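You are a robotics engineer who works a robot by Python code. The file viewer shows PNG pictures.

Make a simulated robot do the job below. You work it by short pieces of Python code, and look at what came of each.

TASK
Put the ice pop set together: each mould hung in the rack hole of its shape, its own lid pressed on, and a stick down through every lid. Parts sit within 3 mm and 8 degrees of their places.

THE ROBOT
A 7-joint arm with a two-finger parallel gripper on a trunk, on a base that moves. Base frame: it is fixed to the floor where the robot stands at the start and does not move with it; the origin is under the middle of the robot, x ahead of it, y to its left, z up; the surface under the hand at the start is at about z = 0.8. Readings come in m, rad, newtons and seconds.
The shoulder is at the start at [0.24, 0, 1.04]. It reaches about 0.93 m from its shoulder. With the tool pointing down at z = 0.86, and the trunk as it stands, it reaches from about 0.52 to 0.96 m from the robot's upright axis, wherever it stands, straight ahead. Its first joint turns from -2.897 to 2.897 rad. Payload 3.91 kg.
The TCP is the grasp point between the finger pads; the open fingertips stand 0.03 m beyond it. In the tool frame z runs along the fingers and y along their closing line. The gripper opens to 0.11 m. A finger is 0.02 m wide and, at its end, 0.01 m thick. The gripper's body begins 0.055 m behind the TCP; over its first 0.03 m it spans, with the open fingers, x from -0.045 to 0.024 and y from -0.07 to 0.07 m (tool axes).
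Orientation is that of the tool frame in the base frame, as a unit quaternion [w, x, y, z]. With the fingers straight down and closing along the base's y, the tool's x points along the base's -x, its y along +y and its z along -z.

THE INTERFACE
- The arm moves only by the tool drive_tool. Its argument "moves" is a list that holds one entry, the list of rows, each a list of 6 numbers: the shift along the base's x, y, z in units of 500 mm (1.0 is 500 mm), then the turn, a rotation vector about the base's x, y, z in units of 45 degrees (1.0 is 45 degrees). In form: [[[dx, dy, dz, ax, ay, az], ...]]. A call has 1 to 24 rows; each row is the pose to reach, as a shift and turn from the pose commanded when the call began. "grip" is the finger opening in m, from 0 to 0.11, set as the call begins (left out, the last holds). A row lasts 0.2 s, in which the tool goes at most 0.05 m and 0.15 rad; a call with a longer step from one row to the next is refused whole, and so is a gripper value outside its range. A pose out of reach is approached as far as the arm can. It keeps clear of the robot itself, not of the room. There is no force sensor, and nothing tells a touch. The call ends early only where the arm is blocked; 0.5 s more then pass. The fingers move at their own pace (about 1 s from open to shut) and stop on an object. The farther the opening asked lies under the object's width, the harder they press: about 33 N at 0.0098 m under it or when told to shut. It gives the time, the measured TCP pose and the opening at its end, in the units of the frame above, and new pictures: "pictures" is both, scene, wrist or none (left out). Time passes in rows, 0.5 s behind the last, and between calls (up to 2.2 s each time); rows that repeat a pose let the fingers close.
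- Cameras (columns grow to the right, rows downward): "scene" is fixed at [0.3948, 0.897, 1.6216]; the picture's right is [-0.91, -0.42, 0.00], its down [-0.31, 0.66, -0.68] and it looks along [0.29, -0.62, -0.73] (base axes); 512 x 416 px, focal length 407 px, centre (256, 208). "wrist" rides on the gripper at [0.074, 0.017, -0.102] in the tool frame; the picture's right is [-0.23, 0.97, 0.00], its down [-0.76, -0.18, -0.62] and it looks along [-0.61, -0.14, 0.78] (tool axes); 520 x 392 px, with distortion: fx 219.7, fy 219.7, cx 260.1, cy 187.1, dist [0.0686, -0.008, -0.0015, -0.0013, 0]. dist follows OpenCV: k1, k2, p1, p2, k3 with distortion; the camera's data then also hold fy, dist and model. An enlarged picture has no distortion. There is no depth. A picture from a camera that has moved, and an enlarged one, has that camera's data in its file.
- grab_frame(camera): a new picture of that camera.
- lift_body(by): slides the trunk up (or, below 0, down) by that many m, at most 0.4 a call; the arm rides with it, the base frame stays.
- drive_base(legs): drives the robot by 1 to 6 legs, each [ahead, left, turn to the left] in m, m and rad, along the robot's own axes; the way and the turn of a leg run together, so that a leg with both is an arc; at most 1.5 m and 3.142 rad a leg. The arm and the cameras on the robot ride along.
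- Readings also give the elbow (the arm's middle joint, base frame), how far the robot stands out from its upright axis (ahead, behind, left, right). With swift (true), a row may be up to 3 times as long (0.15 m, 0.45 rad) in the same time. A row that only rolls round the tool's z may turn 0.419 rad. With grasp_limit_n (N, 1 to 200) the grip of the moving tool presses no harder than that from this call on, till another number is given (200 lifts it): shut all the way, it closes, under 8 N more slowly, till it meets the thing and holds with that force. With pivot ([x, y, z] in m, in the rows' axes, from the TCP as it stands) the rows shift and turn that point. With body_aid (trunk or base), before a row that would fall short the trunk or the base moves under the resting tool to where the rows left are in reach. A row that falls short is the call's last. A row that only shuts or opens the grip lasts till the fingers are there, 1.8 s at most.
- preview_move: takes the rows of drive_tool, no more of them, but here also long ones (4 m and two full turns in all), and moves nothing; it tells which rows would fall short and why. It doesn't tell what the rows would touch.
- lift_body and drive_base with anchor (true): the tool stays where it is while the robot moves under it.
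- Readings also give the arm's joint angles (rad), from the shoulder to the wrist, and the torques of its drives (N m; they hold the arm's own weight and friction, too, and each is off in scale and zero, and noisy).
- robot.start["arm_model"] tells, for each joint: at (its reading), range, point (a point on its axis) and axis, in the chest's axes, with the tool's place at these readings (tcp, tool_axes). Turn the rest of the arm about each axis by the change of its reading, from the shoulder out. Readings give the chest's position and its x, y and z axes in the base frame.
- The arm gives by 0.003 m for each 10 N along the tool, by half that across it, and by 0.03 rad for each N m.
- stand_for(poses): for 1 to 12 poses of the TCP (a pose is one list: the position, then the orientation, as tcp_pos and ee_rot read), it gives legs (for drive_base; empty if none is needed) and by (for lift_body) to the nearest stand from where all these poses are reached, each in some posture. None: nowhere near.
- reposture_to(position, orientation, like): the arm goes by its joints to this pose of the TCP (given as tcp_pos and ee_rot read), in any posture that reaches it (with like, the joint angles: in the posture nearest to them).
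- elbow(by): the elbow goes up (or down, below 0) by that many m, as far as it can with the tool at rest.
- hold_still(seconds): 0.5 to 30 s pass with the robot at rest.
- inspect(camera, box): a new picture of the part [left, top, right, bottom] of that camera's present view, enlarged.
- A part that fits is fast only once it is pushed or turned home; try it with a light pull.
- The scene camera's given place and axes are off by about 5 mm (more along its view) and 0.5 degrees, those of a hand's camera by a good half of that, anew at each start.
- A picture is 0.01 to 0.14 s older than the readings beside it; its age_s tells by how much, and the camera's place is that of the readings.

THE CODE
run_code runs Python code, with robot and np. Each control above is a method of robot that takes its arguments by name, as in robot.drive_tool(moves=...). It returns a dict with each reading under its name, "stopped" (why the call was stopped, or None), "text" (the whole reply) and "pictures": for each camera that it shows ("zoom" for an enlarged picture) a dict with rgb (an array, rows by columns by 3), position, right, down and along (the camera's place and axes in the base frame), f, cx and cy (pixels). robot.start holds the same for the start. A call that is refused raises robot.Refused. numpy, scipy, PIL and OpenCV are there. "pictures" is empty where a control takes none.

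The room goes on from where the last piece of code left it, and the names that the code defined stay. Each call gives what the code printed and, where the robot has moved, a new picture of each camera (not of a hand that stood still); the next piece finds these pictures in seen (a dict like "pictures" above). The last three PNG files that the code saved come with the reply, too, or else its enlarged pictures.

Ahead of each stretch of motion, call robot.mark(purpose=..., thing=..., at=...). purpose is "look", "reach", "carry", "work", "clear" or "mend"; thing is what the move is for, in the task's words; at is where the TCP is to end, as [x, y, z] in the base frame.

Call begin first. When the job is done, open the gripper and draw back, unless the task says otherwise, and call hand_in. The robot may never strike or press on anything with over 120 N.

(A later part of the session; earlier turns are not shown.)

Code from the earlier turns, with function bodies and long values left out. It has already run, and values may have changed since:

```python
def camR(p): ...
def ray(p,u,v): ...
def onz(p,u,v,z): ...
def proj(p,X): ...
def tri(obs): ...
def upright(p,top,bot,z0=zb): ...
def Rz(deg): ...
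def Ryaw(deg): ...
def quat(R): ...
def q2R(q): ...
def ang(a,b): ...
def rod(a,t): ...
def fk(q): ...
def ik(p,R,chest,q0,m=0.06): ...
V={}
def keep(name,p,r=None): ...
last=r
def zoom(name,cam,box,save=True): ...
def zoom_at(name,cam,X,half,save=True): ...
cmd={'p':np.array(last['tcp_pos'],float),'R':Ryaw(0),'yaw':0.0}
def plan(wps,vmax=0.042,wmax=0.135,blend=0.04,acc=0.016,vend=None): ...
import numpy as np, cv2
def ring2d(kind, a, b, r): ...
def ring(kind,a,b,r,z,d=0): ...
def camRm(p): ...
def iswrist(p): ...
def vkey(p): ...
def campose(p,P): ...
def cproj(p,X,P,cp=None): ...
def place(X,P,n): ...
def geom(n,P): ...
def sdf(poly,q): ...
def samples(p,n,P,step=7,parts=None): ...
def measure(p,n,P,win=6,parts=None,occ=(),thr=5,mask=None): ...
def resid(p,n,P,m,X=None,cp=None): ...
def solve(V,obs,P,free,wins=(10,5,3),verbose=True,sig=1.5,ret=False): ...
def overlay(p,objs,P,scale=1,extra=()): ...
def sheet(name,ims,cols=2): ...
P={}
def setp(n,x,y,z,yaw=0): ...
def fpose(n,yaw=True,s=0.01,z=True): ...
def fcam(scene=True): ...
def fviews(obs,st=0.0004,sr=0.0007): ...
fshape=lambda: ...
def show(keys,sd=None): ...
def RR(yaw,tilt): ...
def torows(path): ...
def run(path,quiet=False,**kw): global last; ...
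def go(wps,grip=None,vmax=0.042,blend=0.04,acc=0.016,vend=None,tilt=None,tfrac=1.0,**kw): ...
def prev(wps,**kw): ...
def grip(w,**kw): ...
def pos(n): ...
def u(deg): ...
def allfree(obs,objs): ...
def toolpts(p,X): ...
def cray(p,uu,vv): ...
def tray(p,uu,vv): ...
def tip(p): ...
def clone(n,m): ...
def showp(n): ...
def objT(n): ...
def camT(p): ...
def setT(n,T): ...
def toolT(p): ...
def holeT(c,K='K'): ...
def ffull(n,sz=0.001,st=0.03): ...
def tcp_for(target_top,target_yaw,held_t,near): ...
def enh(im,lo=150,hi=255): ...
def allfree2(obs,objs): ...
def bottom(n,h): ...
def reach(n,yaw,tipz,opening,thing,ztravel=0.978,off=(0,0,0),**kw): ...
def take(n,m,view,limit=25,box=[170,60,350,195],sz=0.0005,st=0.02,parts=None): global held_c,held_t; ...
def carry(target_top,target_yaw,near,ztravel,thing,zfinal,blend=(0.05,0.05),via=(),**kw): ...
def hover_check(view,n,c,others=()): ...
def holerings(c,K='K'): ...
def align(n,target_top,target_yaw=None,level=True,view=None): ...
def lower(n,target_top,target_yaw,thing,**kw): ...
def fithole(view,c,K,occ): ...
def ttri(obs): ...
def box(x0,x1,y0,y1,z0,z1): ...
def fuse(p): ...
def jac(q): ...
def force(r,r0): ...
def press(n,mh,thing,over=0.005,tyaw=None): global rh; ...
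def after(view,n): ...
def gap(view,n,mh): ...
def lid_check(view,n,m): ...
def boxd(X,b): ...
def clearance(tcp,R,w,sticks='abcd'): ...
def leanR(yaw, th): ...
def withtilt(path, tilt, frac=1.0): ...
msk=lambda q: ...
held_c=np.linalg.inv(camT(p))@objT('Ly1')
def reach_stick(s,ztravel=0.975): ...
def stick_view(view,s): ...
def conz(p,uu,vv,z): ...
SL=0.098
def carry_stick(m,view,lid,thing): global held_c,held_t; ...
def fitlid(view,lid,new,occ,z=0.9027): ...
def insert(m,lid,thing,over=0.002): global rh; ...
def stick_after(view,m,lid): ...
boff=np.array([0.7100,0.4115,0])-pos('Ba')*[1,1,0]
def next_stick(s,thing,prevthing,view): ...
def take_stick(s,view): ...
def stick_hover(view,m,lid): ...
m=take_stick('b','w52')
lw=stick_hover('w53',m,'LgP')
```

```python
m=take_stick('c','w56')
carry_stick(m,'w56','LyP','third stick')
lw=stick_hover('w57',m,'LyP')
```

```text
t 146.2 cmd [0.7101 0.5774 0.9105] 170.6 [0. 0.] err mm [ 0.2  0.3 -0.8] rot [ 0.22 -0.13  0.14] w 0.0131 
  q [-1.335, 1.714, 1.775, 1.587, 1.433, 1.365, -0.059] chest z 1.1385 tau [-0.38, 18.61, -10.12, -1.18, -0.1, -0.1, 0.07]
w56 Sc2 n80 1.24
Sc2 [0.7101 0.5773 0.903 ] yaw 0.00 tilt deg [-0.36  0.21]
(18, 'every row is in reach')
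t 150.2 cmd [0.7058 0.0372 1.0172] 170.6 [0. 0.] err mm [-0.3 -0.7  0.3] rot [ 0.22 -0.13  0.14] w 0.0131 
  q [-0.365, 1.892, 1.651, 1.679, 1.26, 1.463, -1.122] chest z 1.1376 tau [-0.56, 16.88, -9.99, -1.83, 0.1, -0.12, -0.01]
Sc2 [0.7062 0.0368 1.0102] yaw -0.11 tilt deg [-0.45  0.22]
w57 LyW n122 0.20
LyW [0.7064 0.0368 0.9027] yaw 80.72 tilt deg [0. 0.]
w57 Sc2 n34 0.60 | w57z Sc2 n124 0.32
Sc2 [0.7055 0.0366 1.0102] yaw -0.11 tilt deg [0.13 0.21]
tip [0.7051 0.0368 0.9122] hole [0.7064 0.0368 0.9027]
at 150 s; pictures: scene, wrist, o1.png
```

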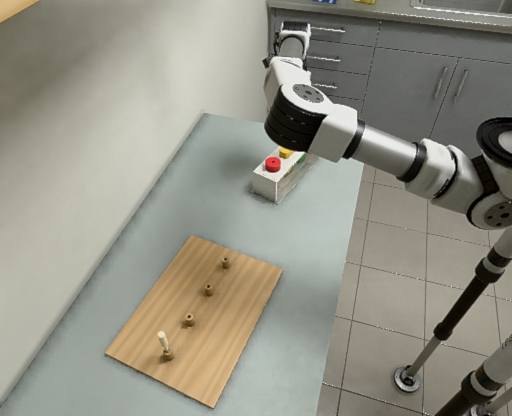

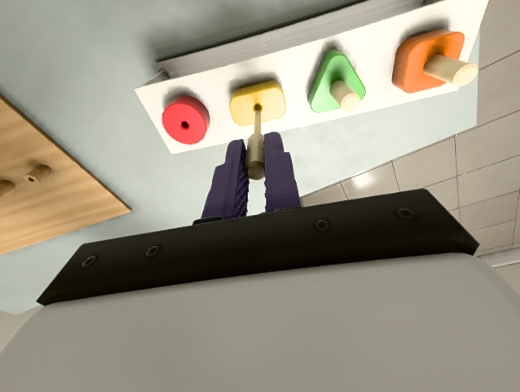

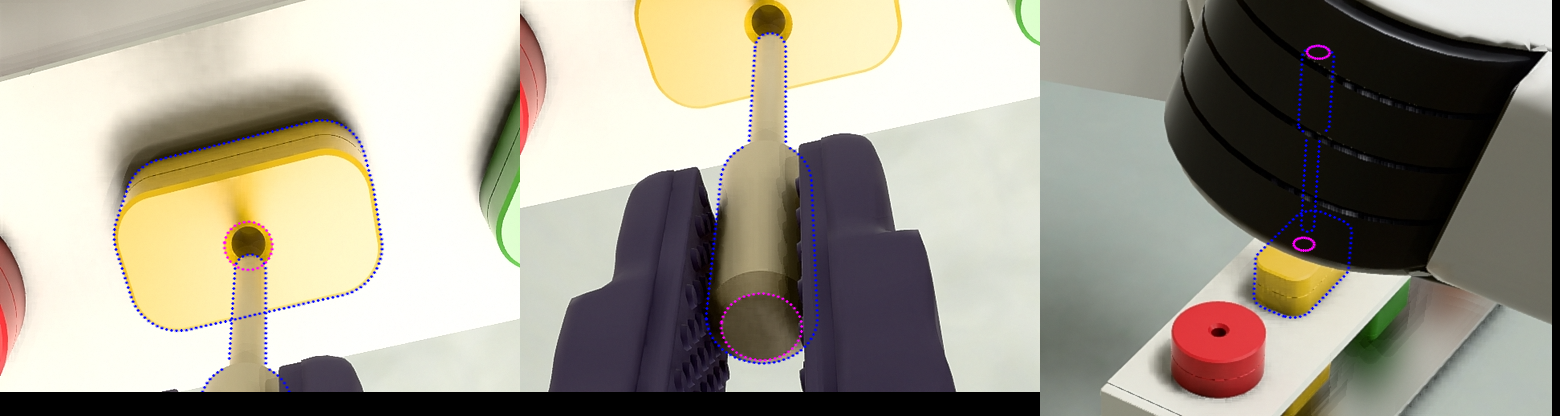

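```python
seat=insert(m,lw,'third stick',over=0.0045)
stick_after('w58',m,lw)
```

```text
shift mm [  0.8651   0.2896 -67.9033] [-0.1321 -0.2087]
t 152.9 cmd [0.7067 0.0375 0.9448] 170.6 [-0.1321 -0.2087] err mm [-0.1  1.   3.7] rot [-0.17 -0.68  0.03] w 0.0131 
  q [-0.356, 1.808, 1.749, 1.71, 1.363, 1.36, -1.148] chest z 1.1404 tau [-0.95, 14.23, -6.09, -0.32, -0.11, -0.06, -0.05]
force on tool [ 0.9707 -0.4132  9.057 ]
Sc2 [0.7069 0.0358 0.9429] yaw -0.03 tilt deg [-0.91 -0.27]
at 153 s; pictures: scene, wrist, o1.png
```

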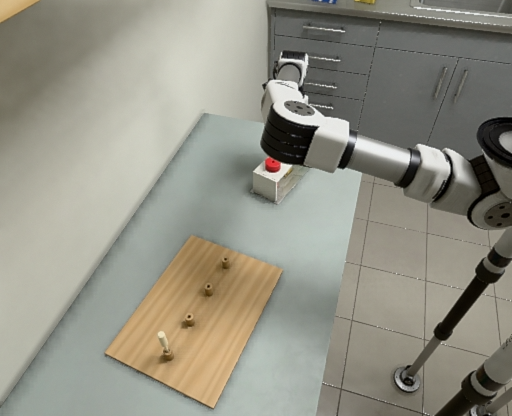

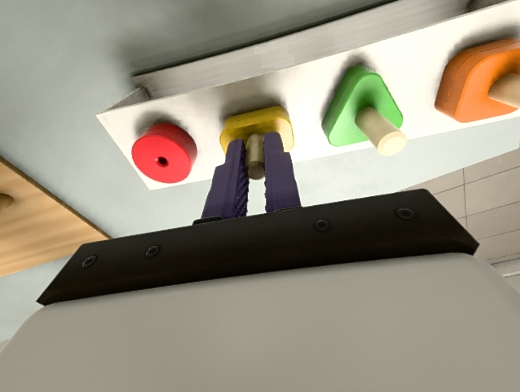

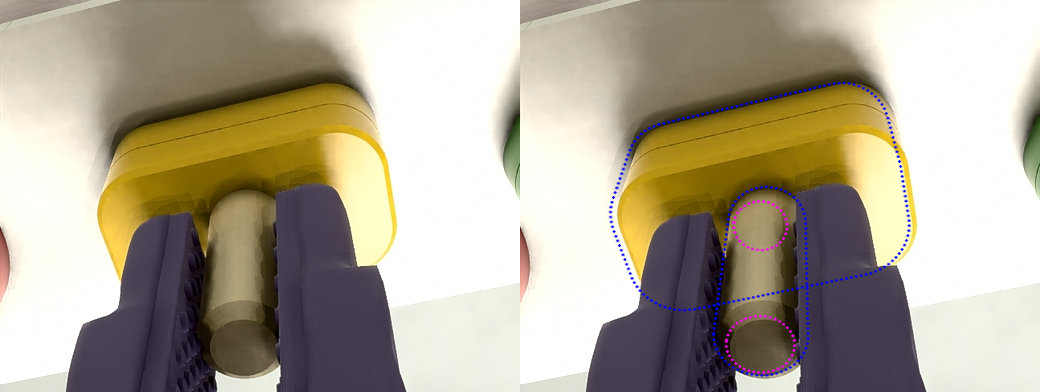

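```python
boff=boff+[0,0.0008,0]
next_stick('d','fourth stick','third stick','w59')
```

```text
(20, 'every row is in reach')
t 158.1 cmd [0.7098 0.661  0.9105] 170.6 [0. 0.] err mm [1.2 0.2 1. ] rot [-0.12 -0.1   0.03] w 0.0399 
  q [-1.344, 1.665, 1.754, 1.353, 1.435, 1.412, 0.175] chest z 1.14 tau [-1.06, 19.56, -9.23, -0.38, 0.05, -0.14, -0.01]
w59 Sd1 n80 0.20
Sd [0.711  0.6627 0.903 ] yaw 0.00 tilt deg [-0.43  1.52]
Sd1 [0.7098 0.6601 0.903 ] yaw 0.00 tilt deg [0.19 0.8 ]
w59 Bd1 n47 0.22
Bd1 [0.7086 0.6605 0.8345] yaw 0.00 tilt deg [0. 0.]
tip [0.7096 0.6604 0.8764]
at 158 s; pictures: scene, wrist, o1.png
```

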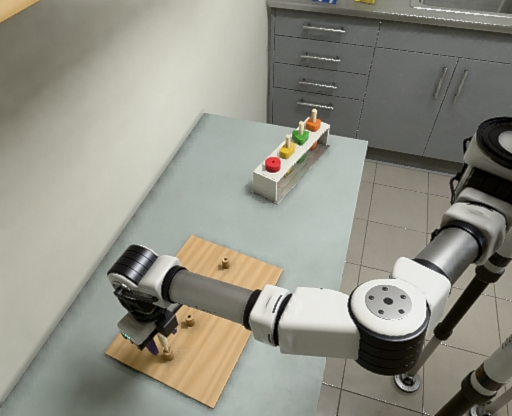

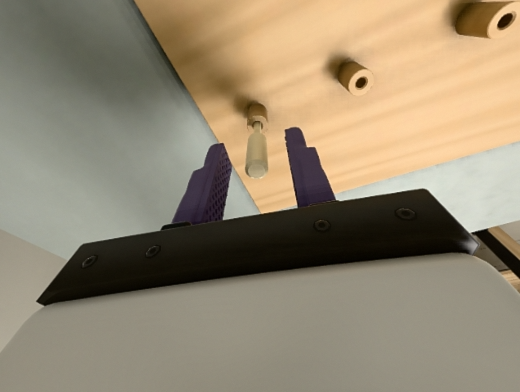

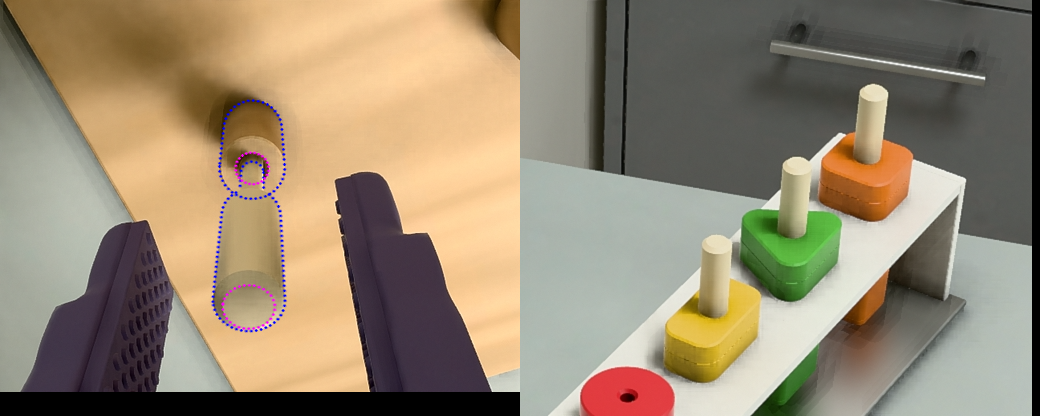

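```python
m=take_stick('d','w60')
carry_stick(m,'w60','LrP','fourth stick')
lw=stick_hover('w61',m,'LrP')
```

```text
t 160.0 cmd [0.7098 0.661  0.9105] 170.6 [0. 0.] err mm [1.  0.2 0.8] rot [-0.12 -0.1   0.03] w 0.0129 
  q [-1.344, 1.665, 1.754, 1.354, 1.436, 1.41, 0.175] chest z 1.14 tau [0.01, 20.11, -9.66, -0.72, -0.01, -0.1, 0.0]
w60 Sd2 n106 0.32
Sd2 [0.71   0.6604 0.9032] yaw 0.00 tilt deg [-0.01  0.58]
(18, 'every row is in reach')
t 164.1 cmd [0.7193 0.113  1.017 ] 170.6 [0. 0.] err mm [ 0.1  0.2 -0.5] rot [-0.12 -0.1   0.03] w 0.0128 
  q [-0.557, 1.878, 1.614, 1.754, 1.278, 1.471, -1.012] chest z 1.1393 tau [-0.92, 16.64, -9.71, -1.93, 0.09, -0.13, -0.03]
Sd2 [0.7191 0.1126 1.0094] yaw -0.15 tilt deg [-0.04  0.55]
w61 LrW n112 0.22
LrW [0.7177 0.1111 0.9027] yaw -0.03 tilt deg [0. 0.]
w61 Sd2 n33 0.17 | w61z Sd2 n122 0.14
Sd2 [0.7193 0.1125 1.0095] yaw -0.15 tilt deg [0.01 0.9 ]
tip [0.7177 0.1125 0.9115] hole [0.7177 0.1111 0.9027]
at 164 s; pictures: scene, wrist, o1.png
```

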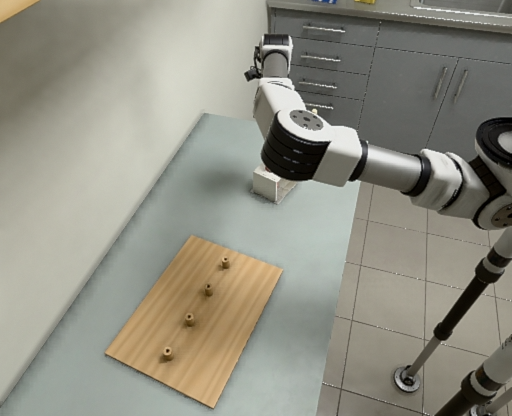

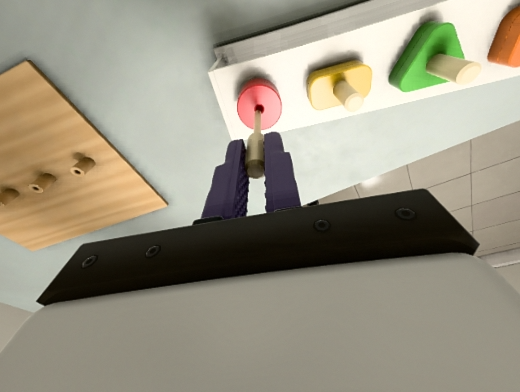

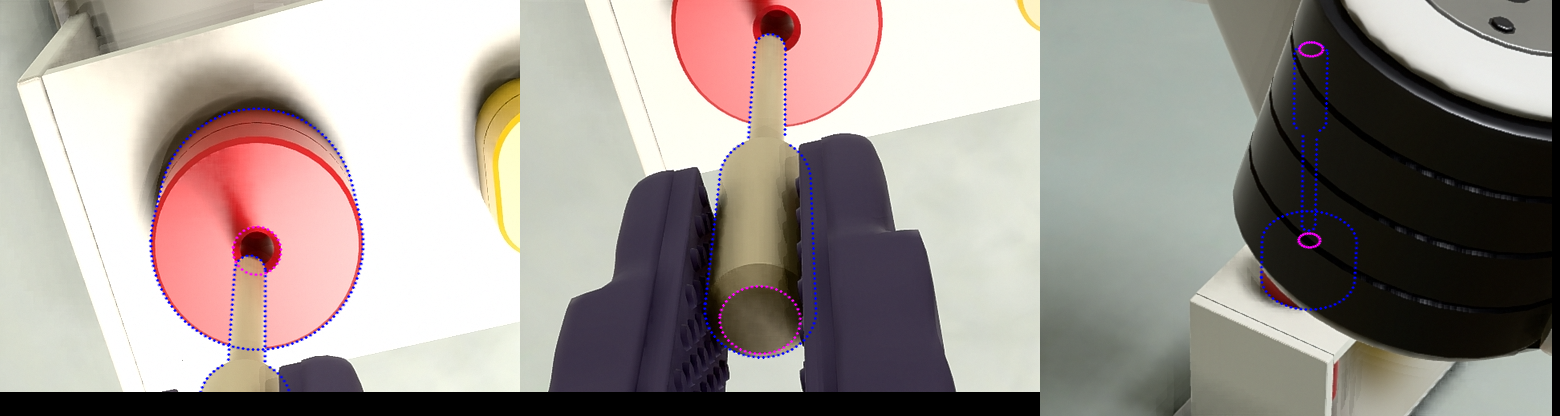

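```python
seat=insert(m,lw,'fourth stick',over=0.0045)
stick_after('w62',m,lw)
```

```text
shift mm [ -1.6293  -1.4638 -67.1701] [-0.0092 -0.9042]
t 166.8 cmd [0.7176 0.1115 0.9453] 170.6 [-0.0092 -0.9042] err mm [0.5 1.  3.6] rot [ 0.05 -0.81  0.03] w 0.0128 
  q [-0.539, 1.801, 1.723, 1.792, 1.388, 1.374, -1.054] chest z 1.1375 tau [0.02, 13.78, -6.71, -1.26, 0.14, -0.14, 0.02]
force on tool [-0.1309  0.4957  8.4151]
Sd2 [0.7167 0.1106 0.9424] yaw -0.01 tilt deg [ 0.14 -0.22]
at 167 s; pictures: scene, wrist, o1.png
```

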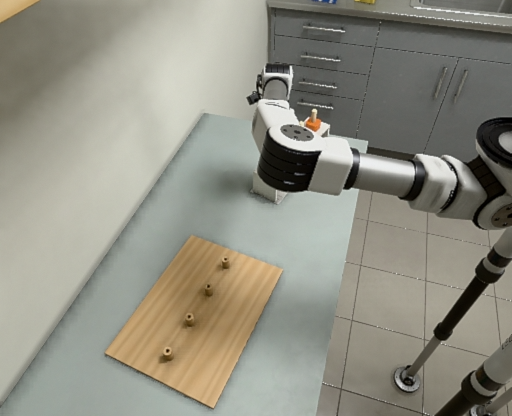

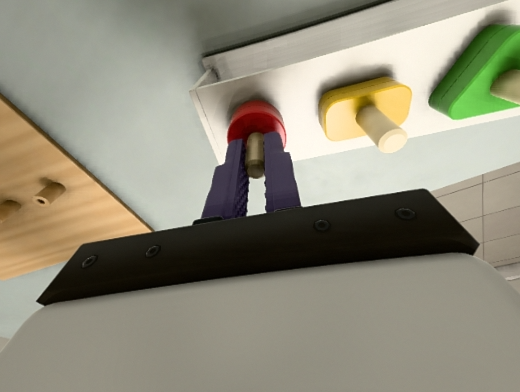

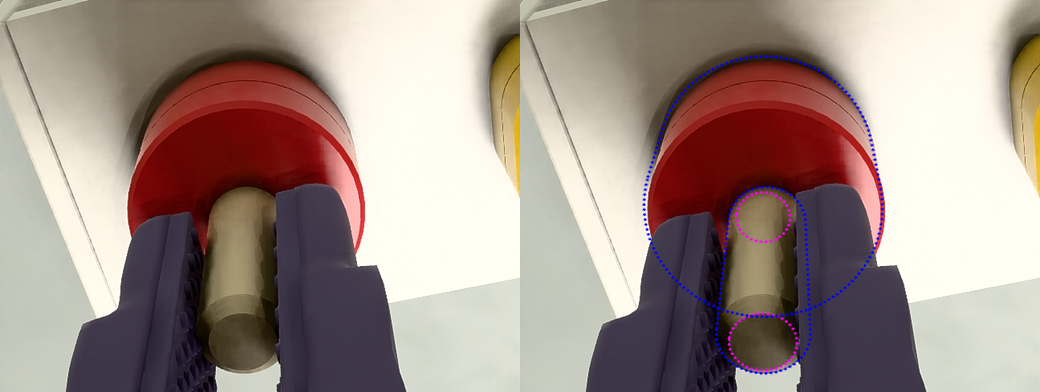

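```python
end=np.array([0.66,0.33,1.06])
robot.mark(purpose='clear',thing='fourth stick',at=list(map(float,end)))
grip(0.06,quiet=True,pictures='none')
a=cmd['p'];wps=[((a[0],a[1],1.03),cmd['yaw']),(end,cmd['yaw'])];print(prev(wps,blend=0.035))
go(wps,blend=0.035,tilt=(0,0))
zoom('f1','scene',[245,100,341,178],False);zoom('f2','scene',[245,130,331,205],False);zoom('f3','scene',[95,215,295,415],False)
for c,s in zip('ogyr','abcd'):
    l='L'+c+'F';n='S'+s+'F';clone('L'+c+'W',l);P[l+'.on']=1;setp(n,*(pos(l)+[0,0,0.0396]));P[n+'.len']=0.04
Sn=['S'+s+'F' for s in 'abcd'];Ln=['L'+c+'F' for c in 'ogyr']
for c,l,n in zip('ogyr',Ln,Sn):
    solve(V,[('f1',l,{'occ':Sn,'parts':[0]})],P,fpose(l,z=False),wins=(5,3),verbose=False)
    setp(n,*(pos(l)+[0,0,0.0396]))
    solve(V,[('f1',n,{'parts':[0]})],P,{n+'.z':(None,0.004)},wins=(5,3),verbose=False)
    print(c,'lid vs hole mm',((pos(l)-holeT(c)[:3,3])*1e3).round(1),'yaw',round(P[l+'.yaw'],1),'stick top above lid mm',round((P[n+'.z']-P[l+'.z'])*1e3,1))
sheet('o1',[V['f1']['rgb'],overlay(V['f1'],Sn+Ln+['E'],P),V['f2']['rgb'],overlay(V['f3'],['Ba','Bb','Bc','Bd'],P)],2)
```

```text
(10, 'every row is in reach')
t 170.1 cmd [0.66 0.33 1.06] 170.6 [0. 0.] err mm [-0.3  0.   0.1] rot [-0.12 -0.1  -0.09] w 0.0596 
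  q [-1.187, 1.897, 1.424, 2.025, 1.215, 1.552, -0.693] chest z 1.1389 tau [-0.22, 14.15, -8.98, -2.76, -0.04, -0.03, 0.03]
o lid vs hole mm [-0.  -1.1 23.6] yaw -8.4 stick top above lid mm 39.7
g lid vs hole mm [ 0.7 -0.1 23.6] yaw -8.0 stick top above lid mm 40.4
Traceback (most recent call last):
  File "code64", line 14, in <module>
    solve(V,[('f1',n,{'parts':[0]})],P,{n+'.z':(None,0.004)},wins=(5,3),verbose=False)
    ~~~~~^^^^^^^^^^^^^^^^^^^^^^^^^^^^^^^^^^^^^^^^^^^^^^^^^^^^^^^^^^^^^^^^^^^^^^^^^^^^^
ValueError: need at least one array to concatenate
at 170 s; pictures: scene, wrist, 293_zoom.png, 294_zoom.png, 295_zoom.png
```

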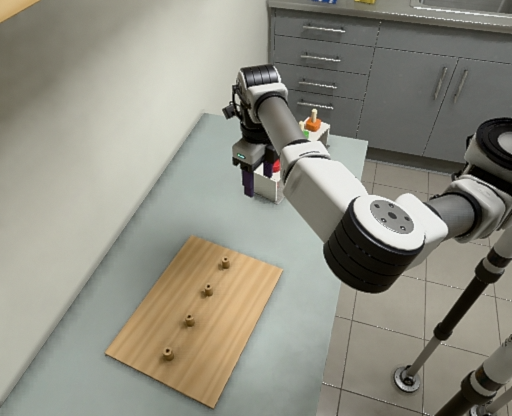

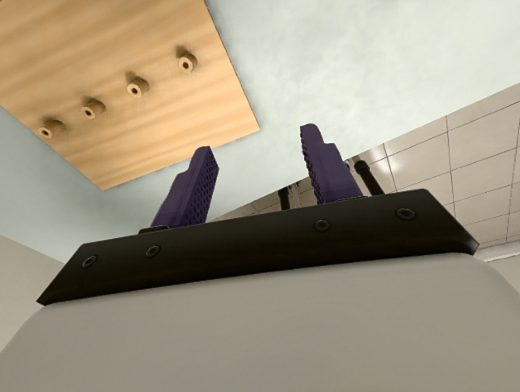

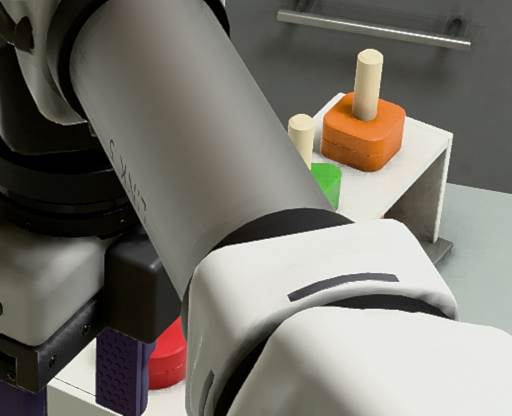

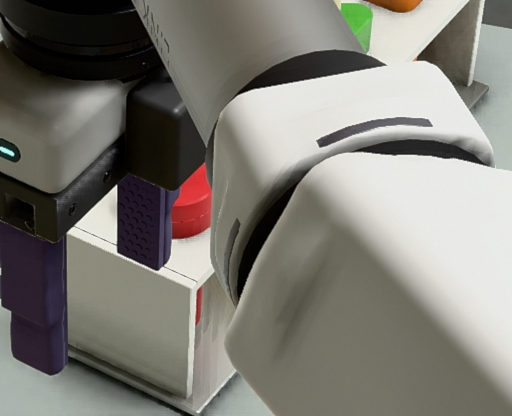

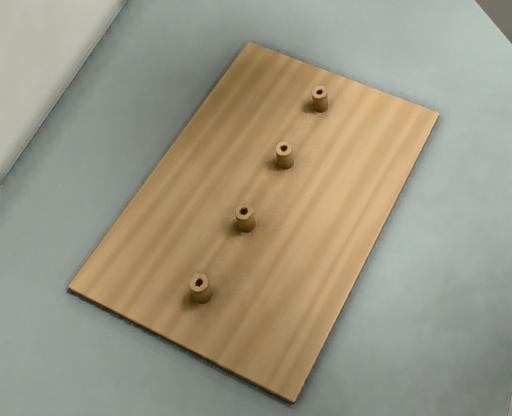

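```python
end=np.array([0.65,0.50,1.04])
robot.mark(purpose='clear',thing='ice pop set',at=list(map(float,end)))
print(prev([(end,cmd['yaw'])]))
go([(end,cmd['yaw'])],grip=0.11)
zoom('f1','scene',[245,100,341,178],False);zoom('f2','scene',[245,130,331,205],False)
for c,s in zip('ogyr','abcd'):
    l='L'+c+'F';n='S'+s+'F';clone('L'+c+'W',l);P[l+'.on']=1;setp(n,*(pos(l)+[0,0,0.0396]));P[n+'.len']=0.04
for c,l,n in zip('ogyr',Ln,Sn):
    solve(V,[('f1',l,{'occ':Sn,'parts':[0]})],P,fpose(l,z=False),wins=(5,3),verbose=False)
    setp(n,*(pos(l)+[0,0,0.0396]))
    solve(V,[('f1',n,{'parts':[0]})],P,{n+'.z':(None,0.004)},wins=(5,3),verbose=False)
    print(c,'lid vs hole mm',((pos(l)-holeT(c)[:3,3])*1e3).round(1),'yaw',round(P[l+'.yaw'],1),'stick top above lid mm',round((P[n+'.z']-P[l+'.z'])*1e3,1))
sheet('o1',[V['f1']['rgb'],overlay(V['f1'],Sn+Ln+['E'],P),V['f2']['rgb']],3)
```

```text
(7, 'every row is in reach')
t 171.9 cmd [0.65 0.5  1.04] 170.6 [0. 0.] err mm [ 0.3  0.  -1.3] rot [-0.01 -0.11  0.03] w 0.1097 
  q [-1.47, 1.813, 1.466, 1.897, 1.307, 1.587, -0.279] chest z 1.1389 tau [-1.12, 16.04, -9.32, -1.98, 0.08, -0.06, 0.08]
o lid vs hole mm [-0.  -1.1 23.6] yaw -8.4 stick top above lid mm 39.7
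g lid vs hole mm [ 0.9 -0.6 23.6] yaw -9.1 stick top above lid mm 39.7
y lid vs hole mm [ 0.6 -0.5 23.6] yaw 81.9 stick top above lid mm 39.8
r lid vs hole mm [ 0.1  0.4 23.6] yaw 0.6 stick top above lid mm 39.8
at 172 s; pictures: scene, wrist, o1.png
```

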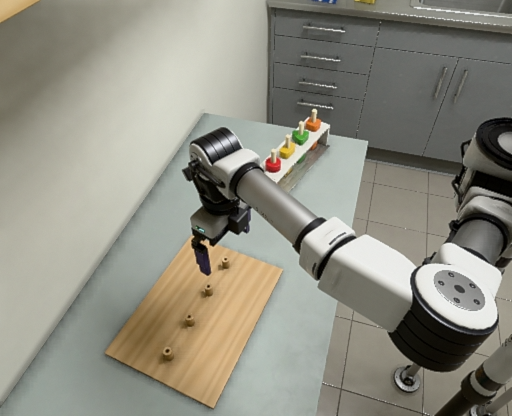

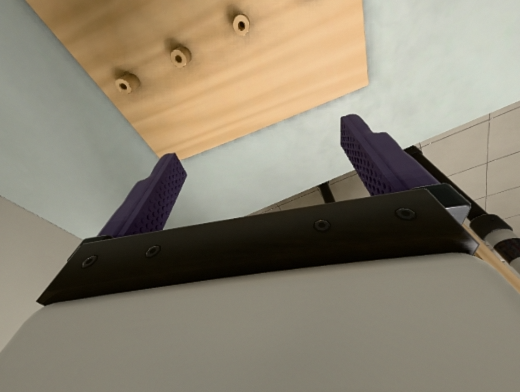

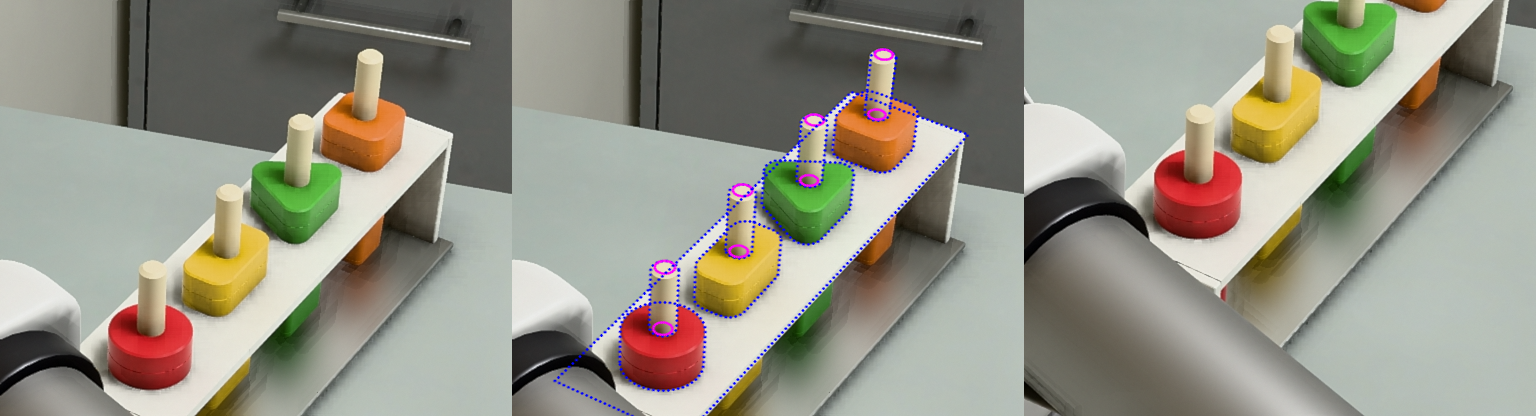

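Request:
hand_in()

```text
Handed in.
```

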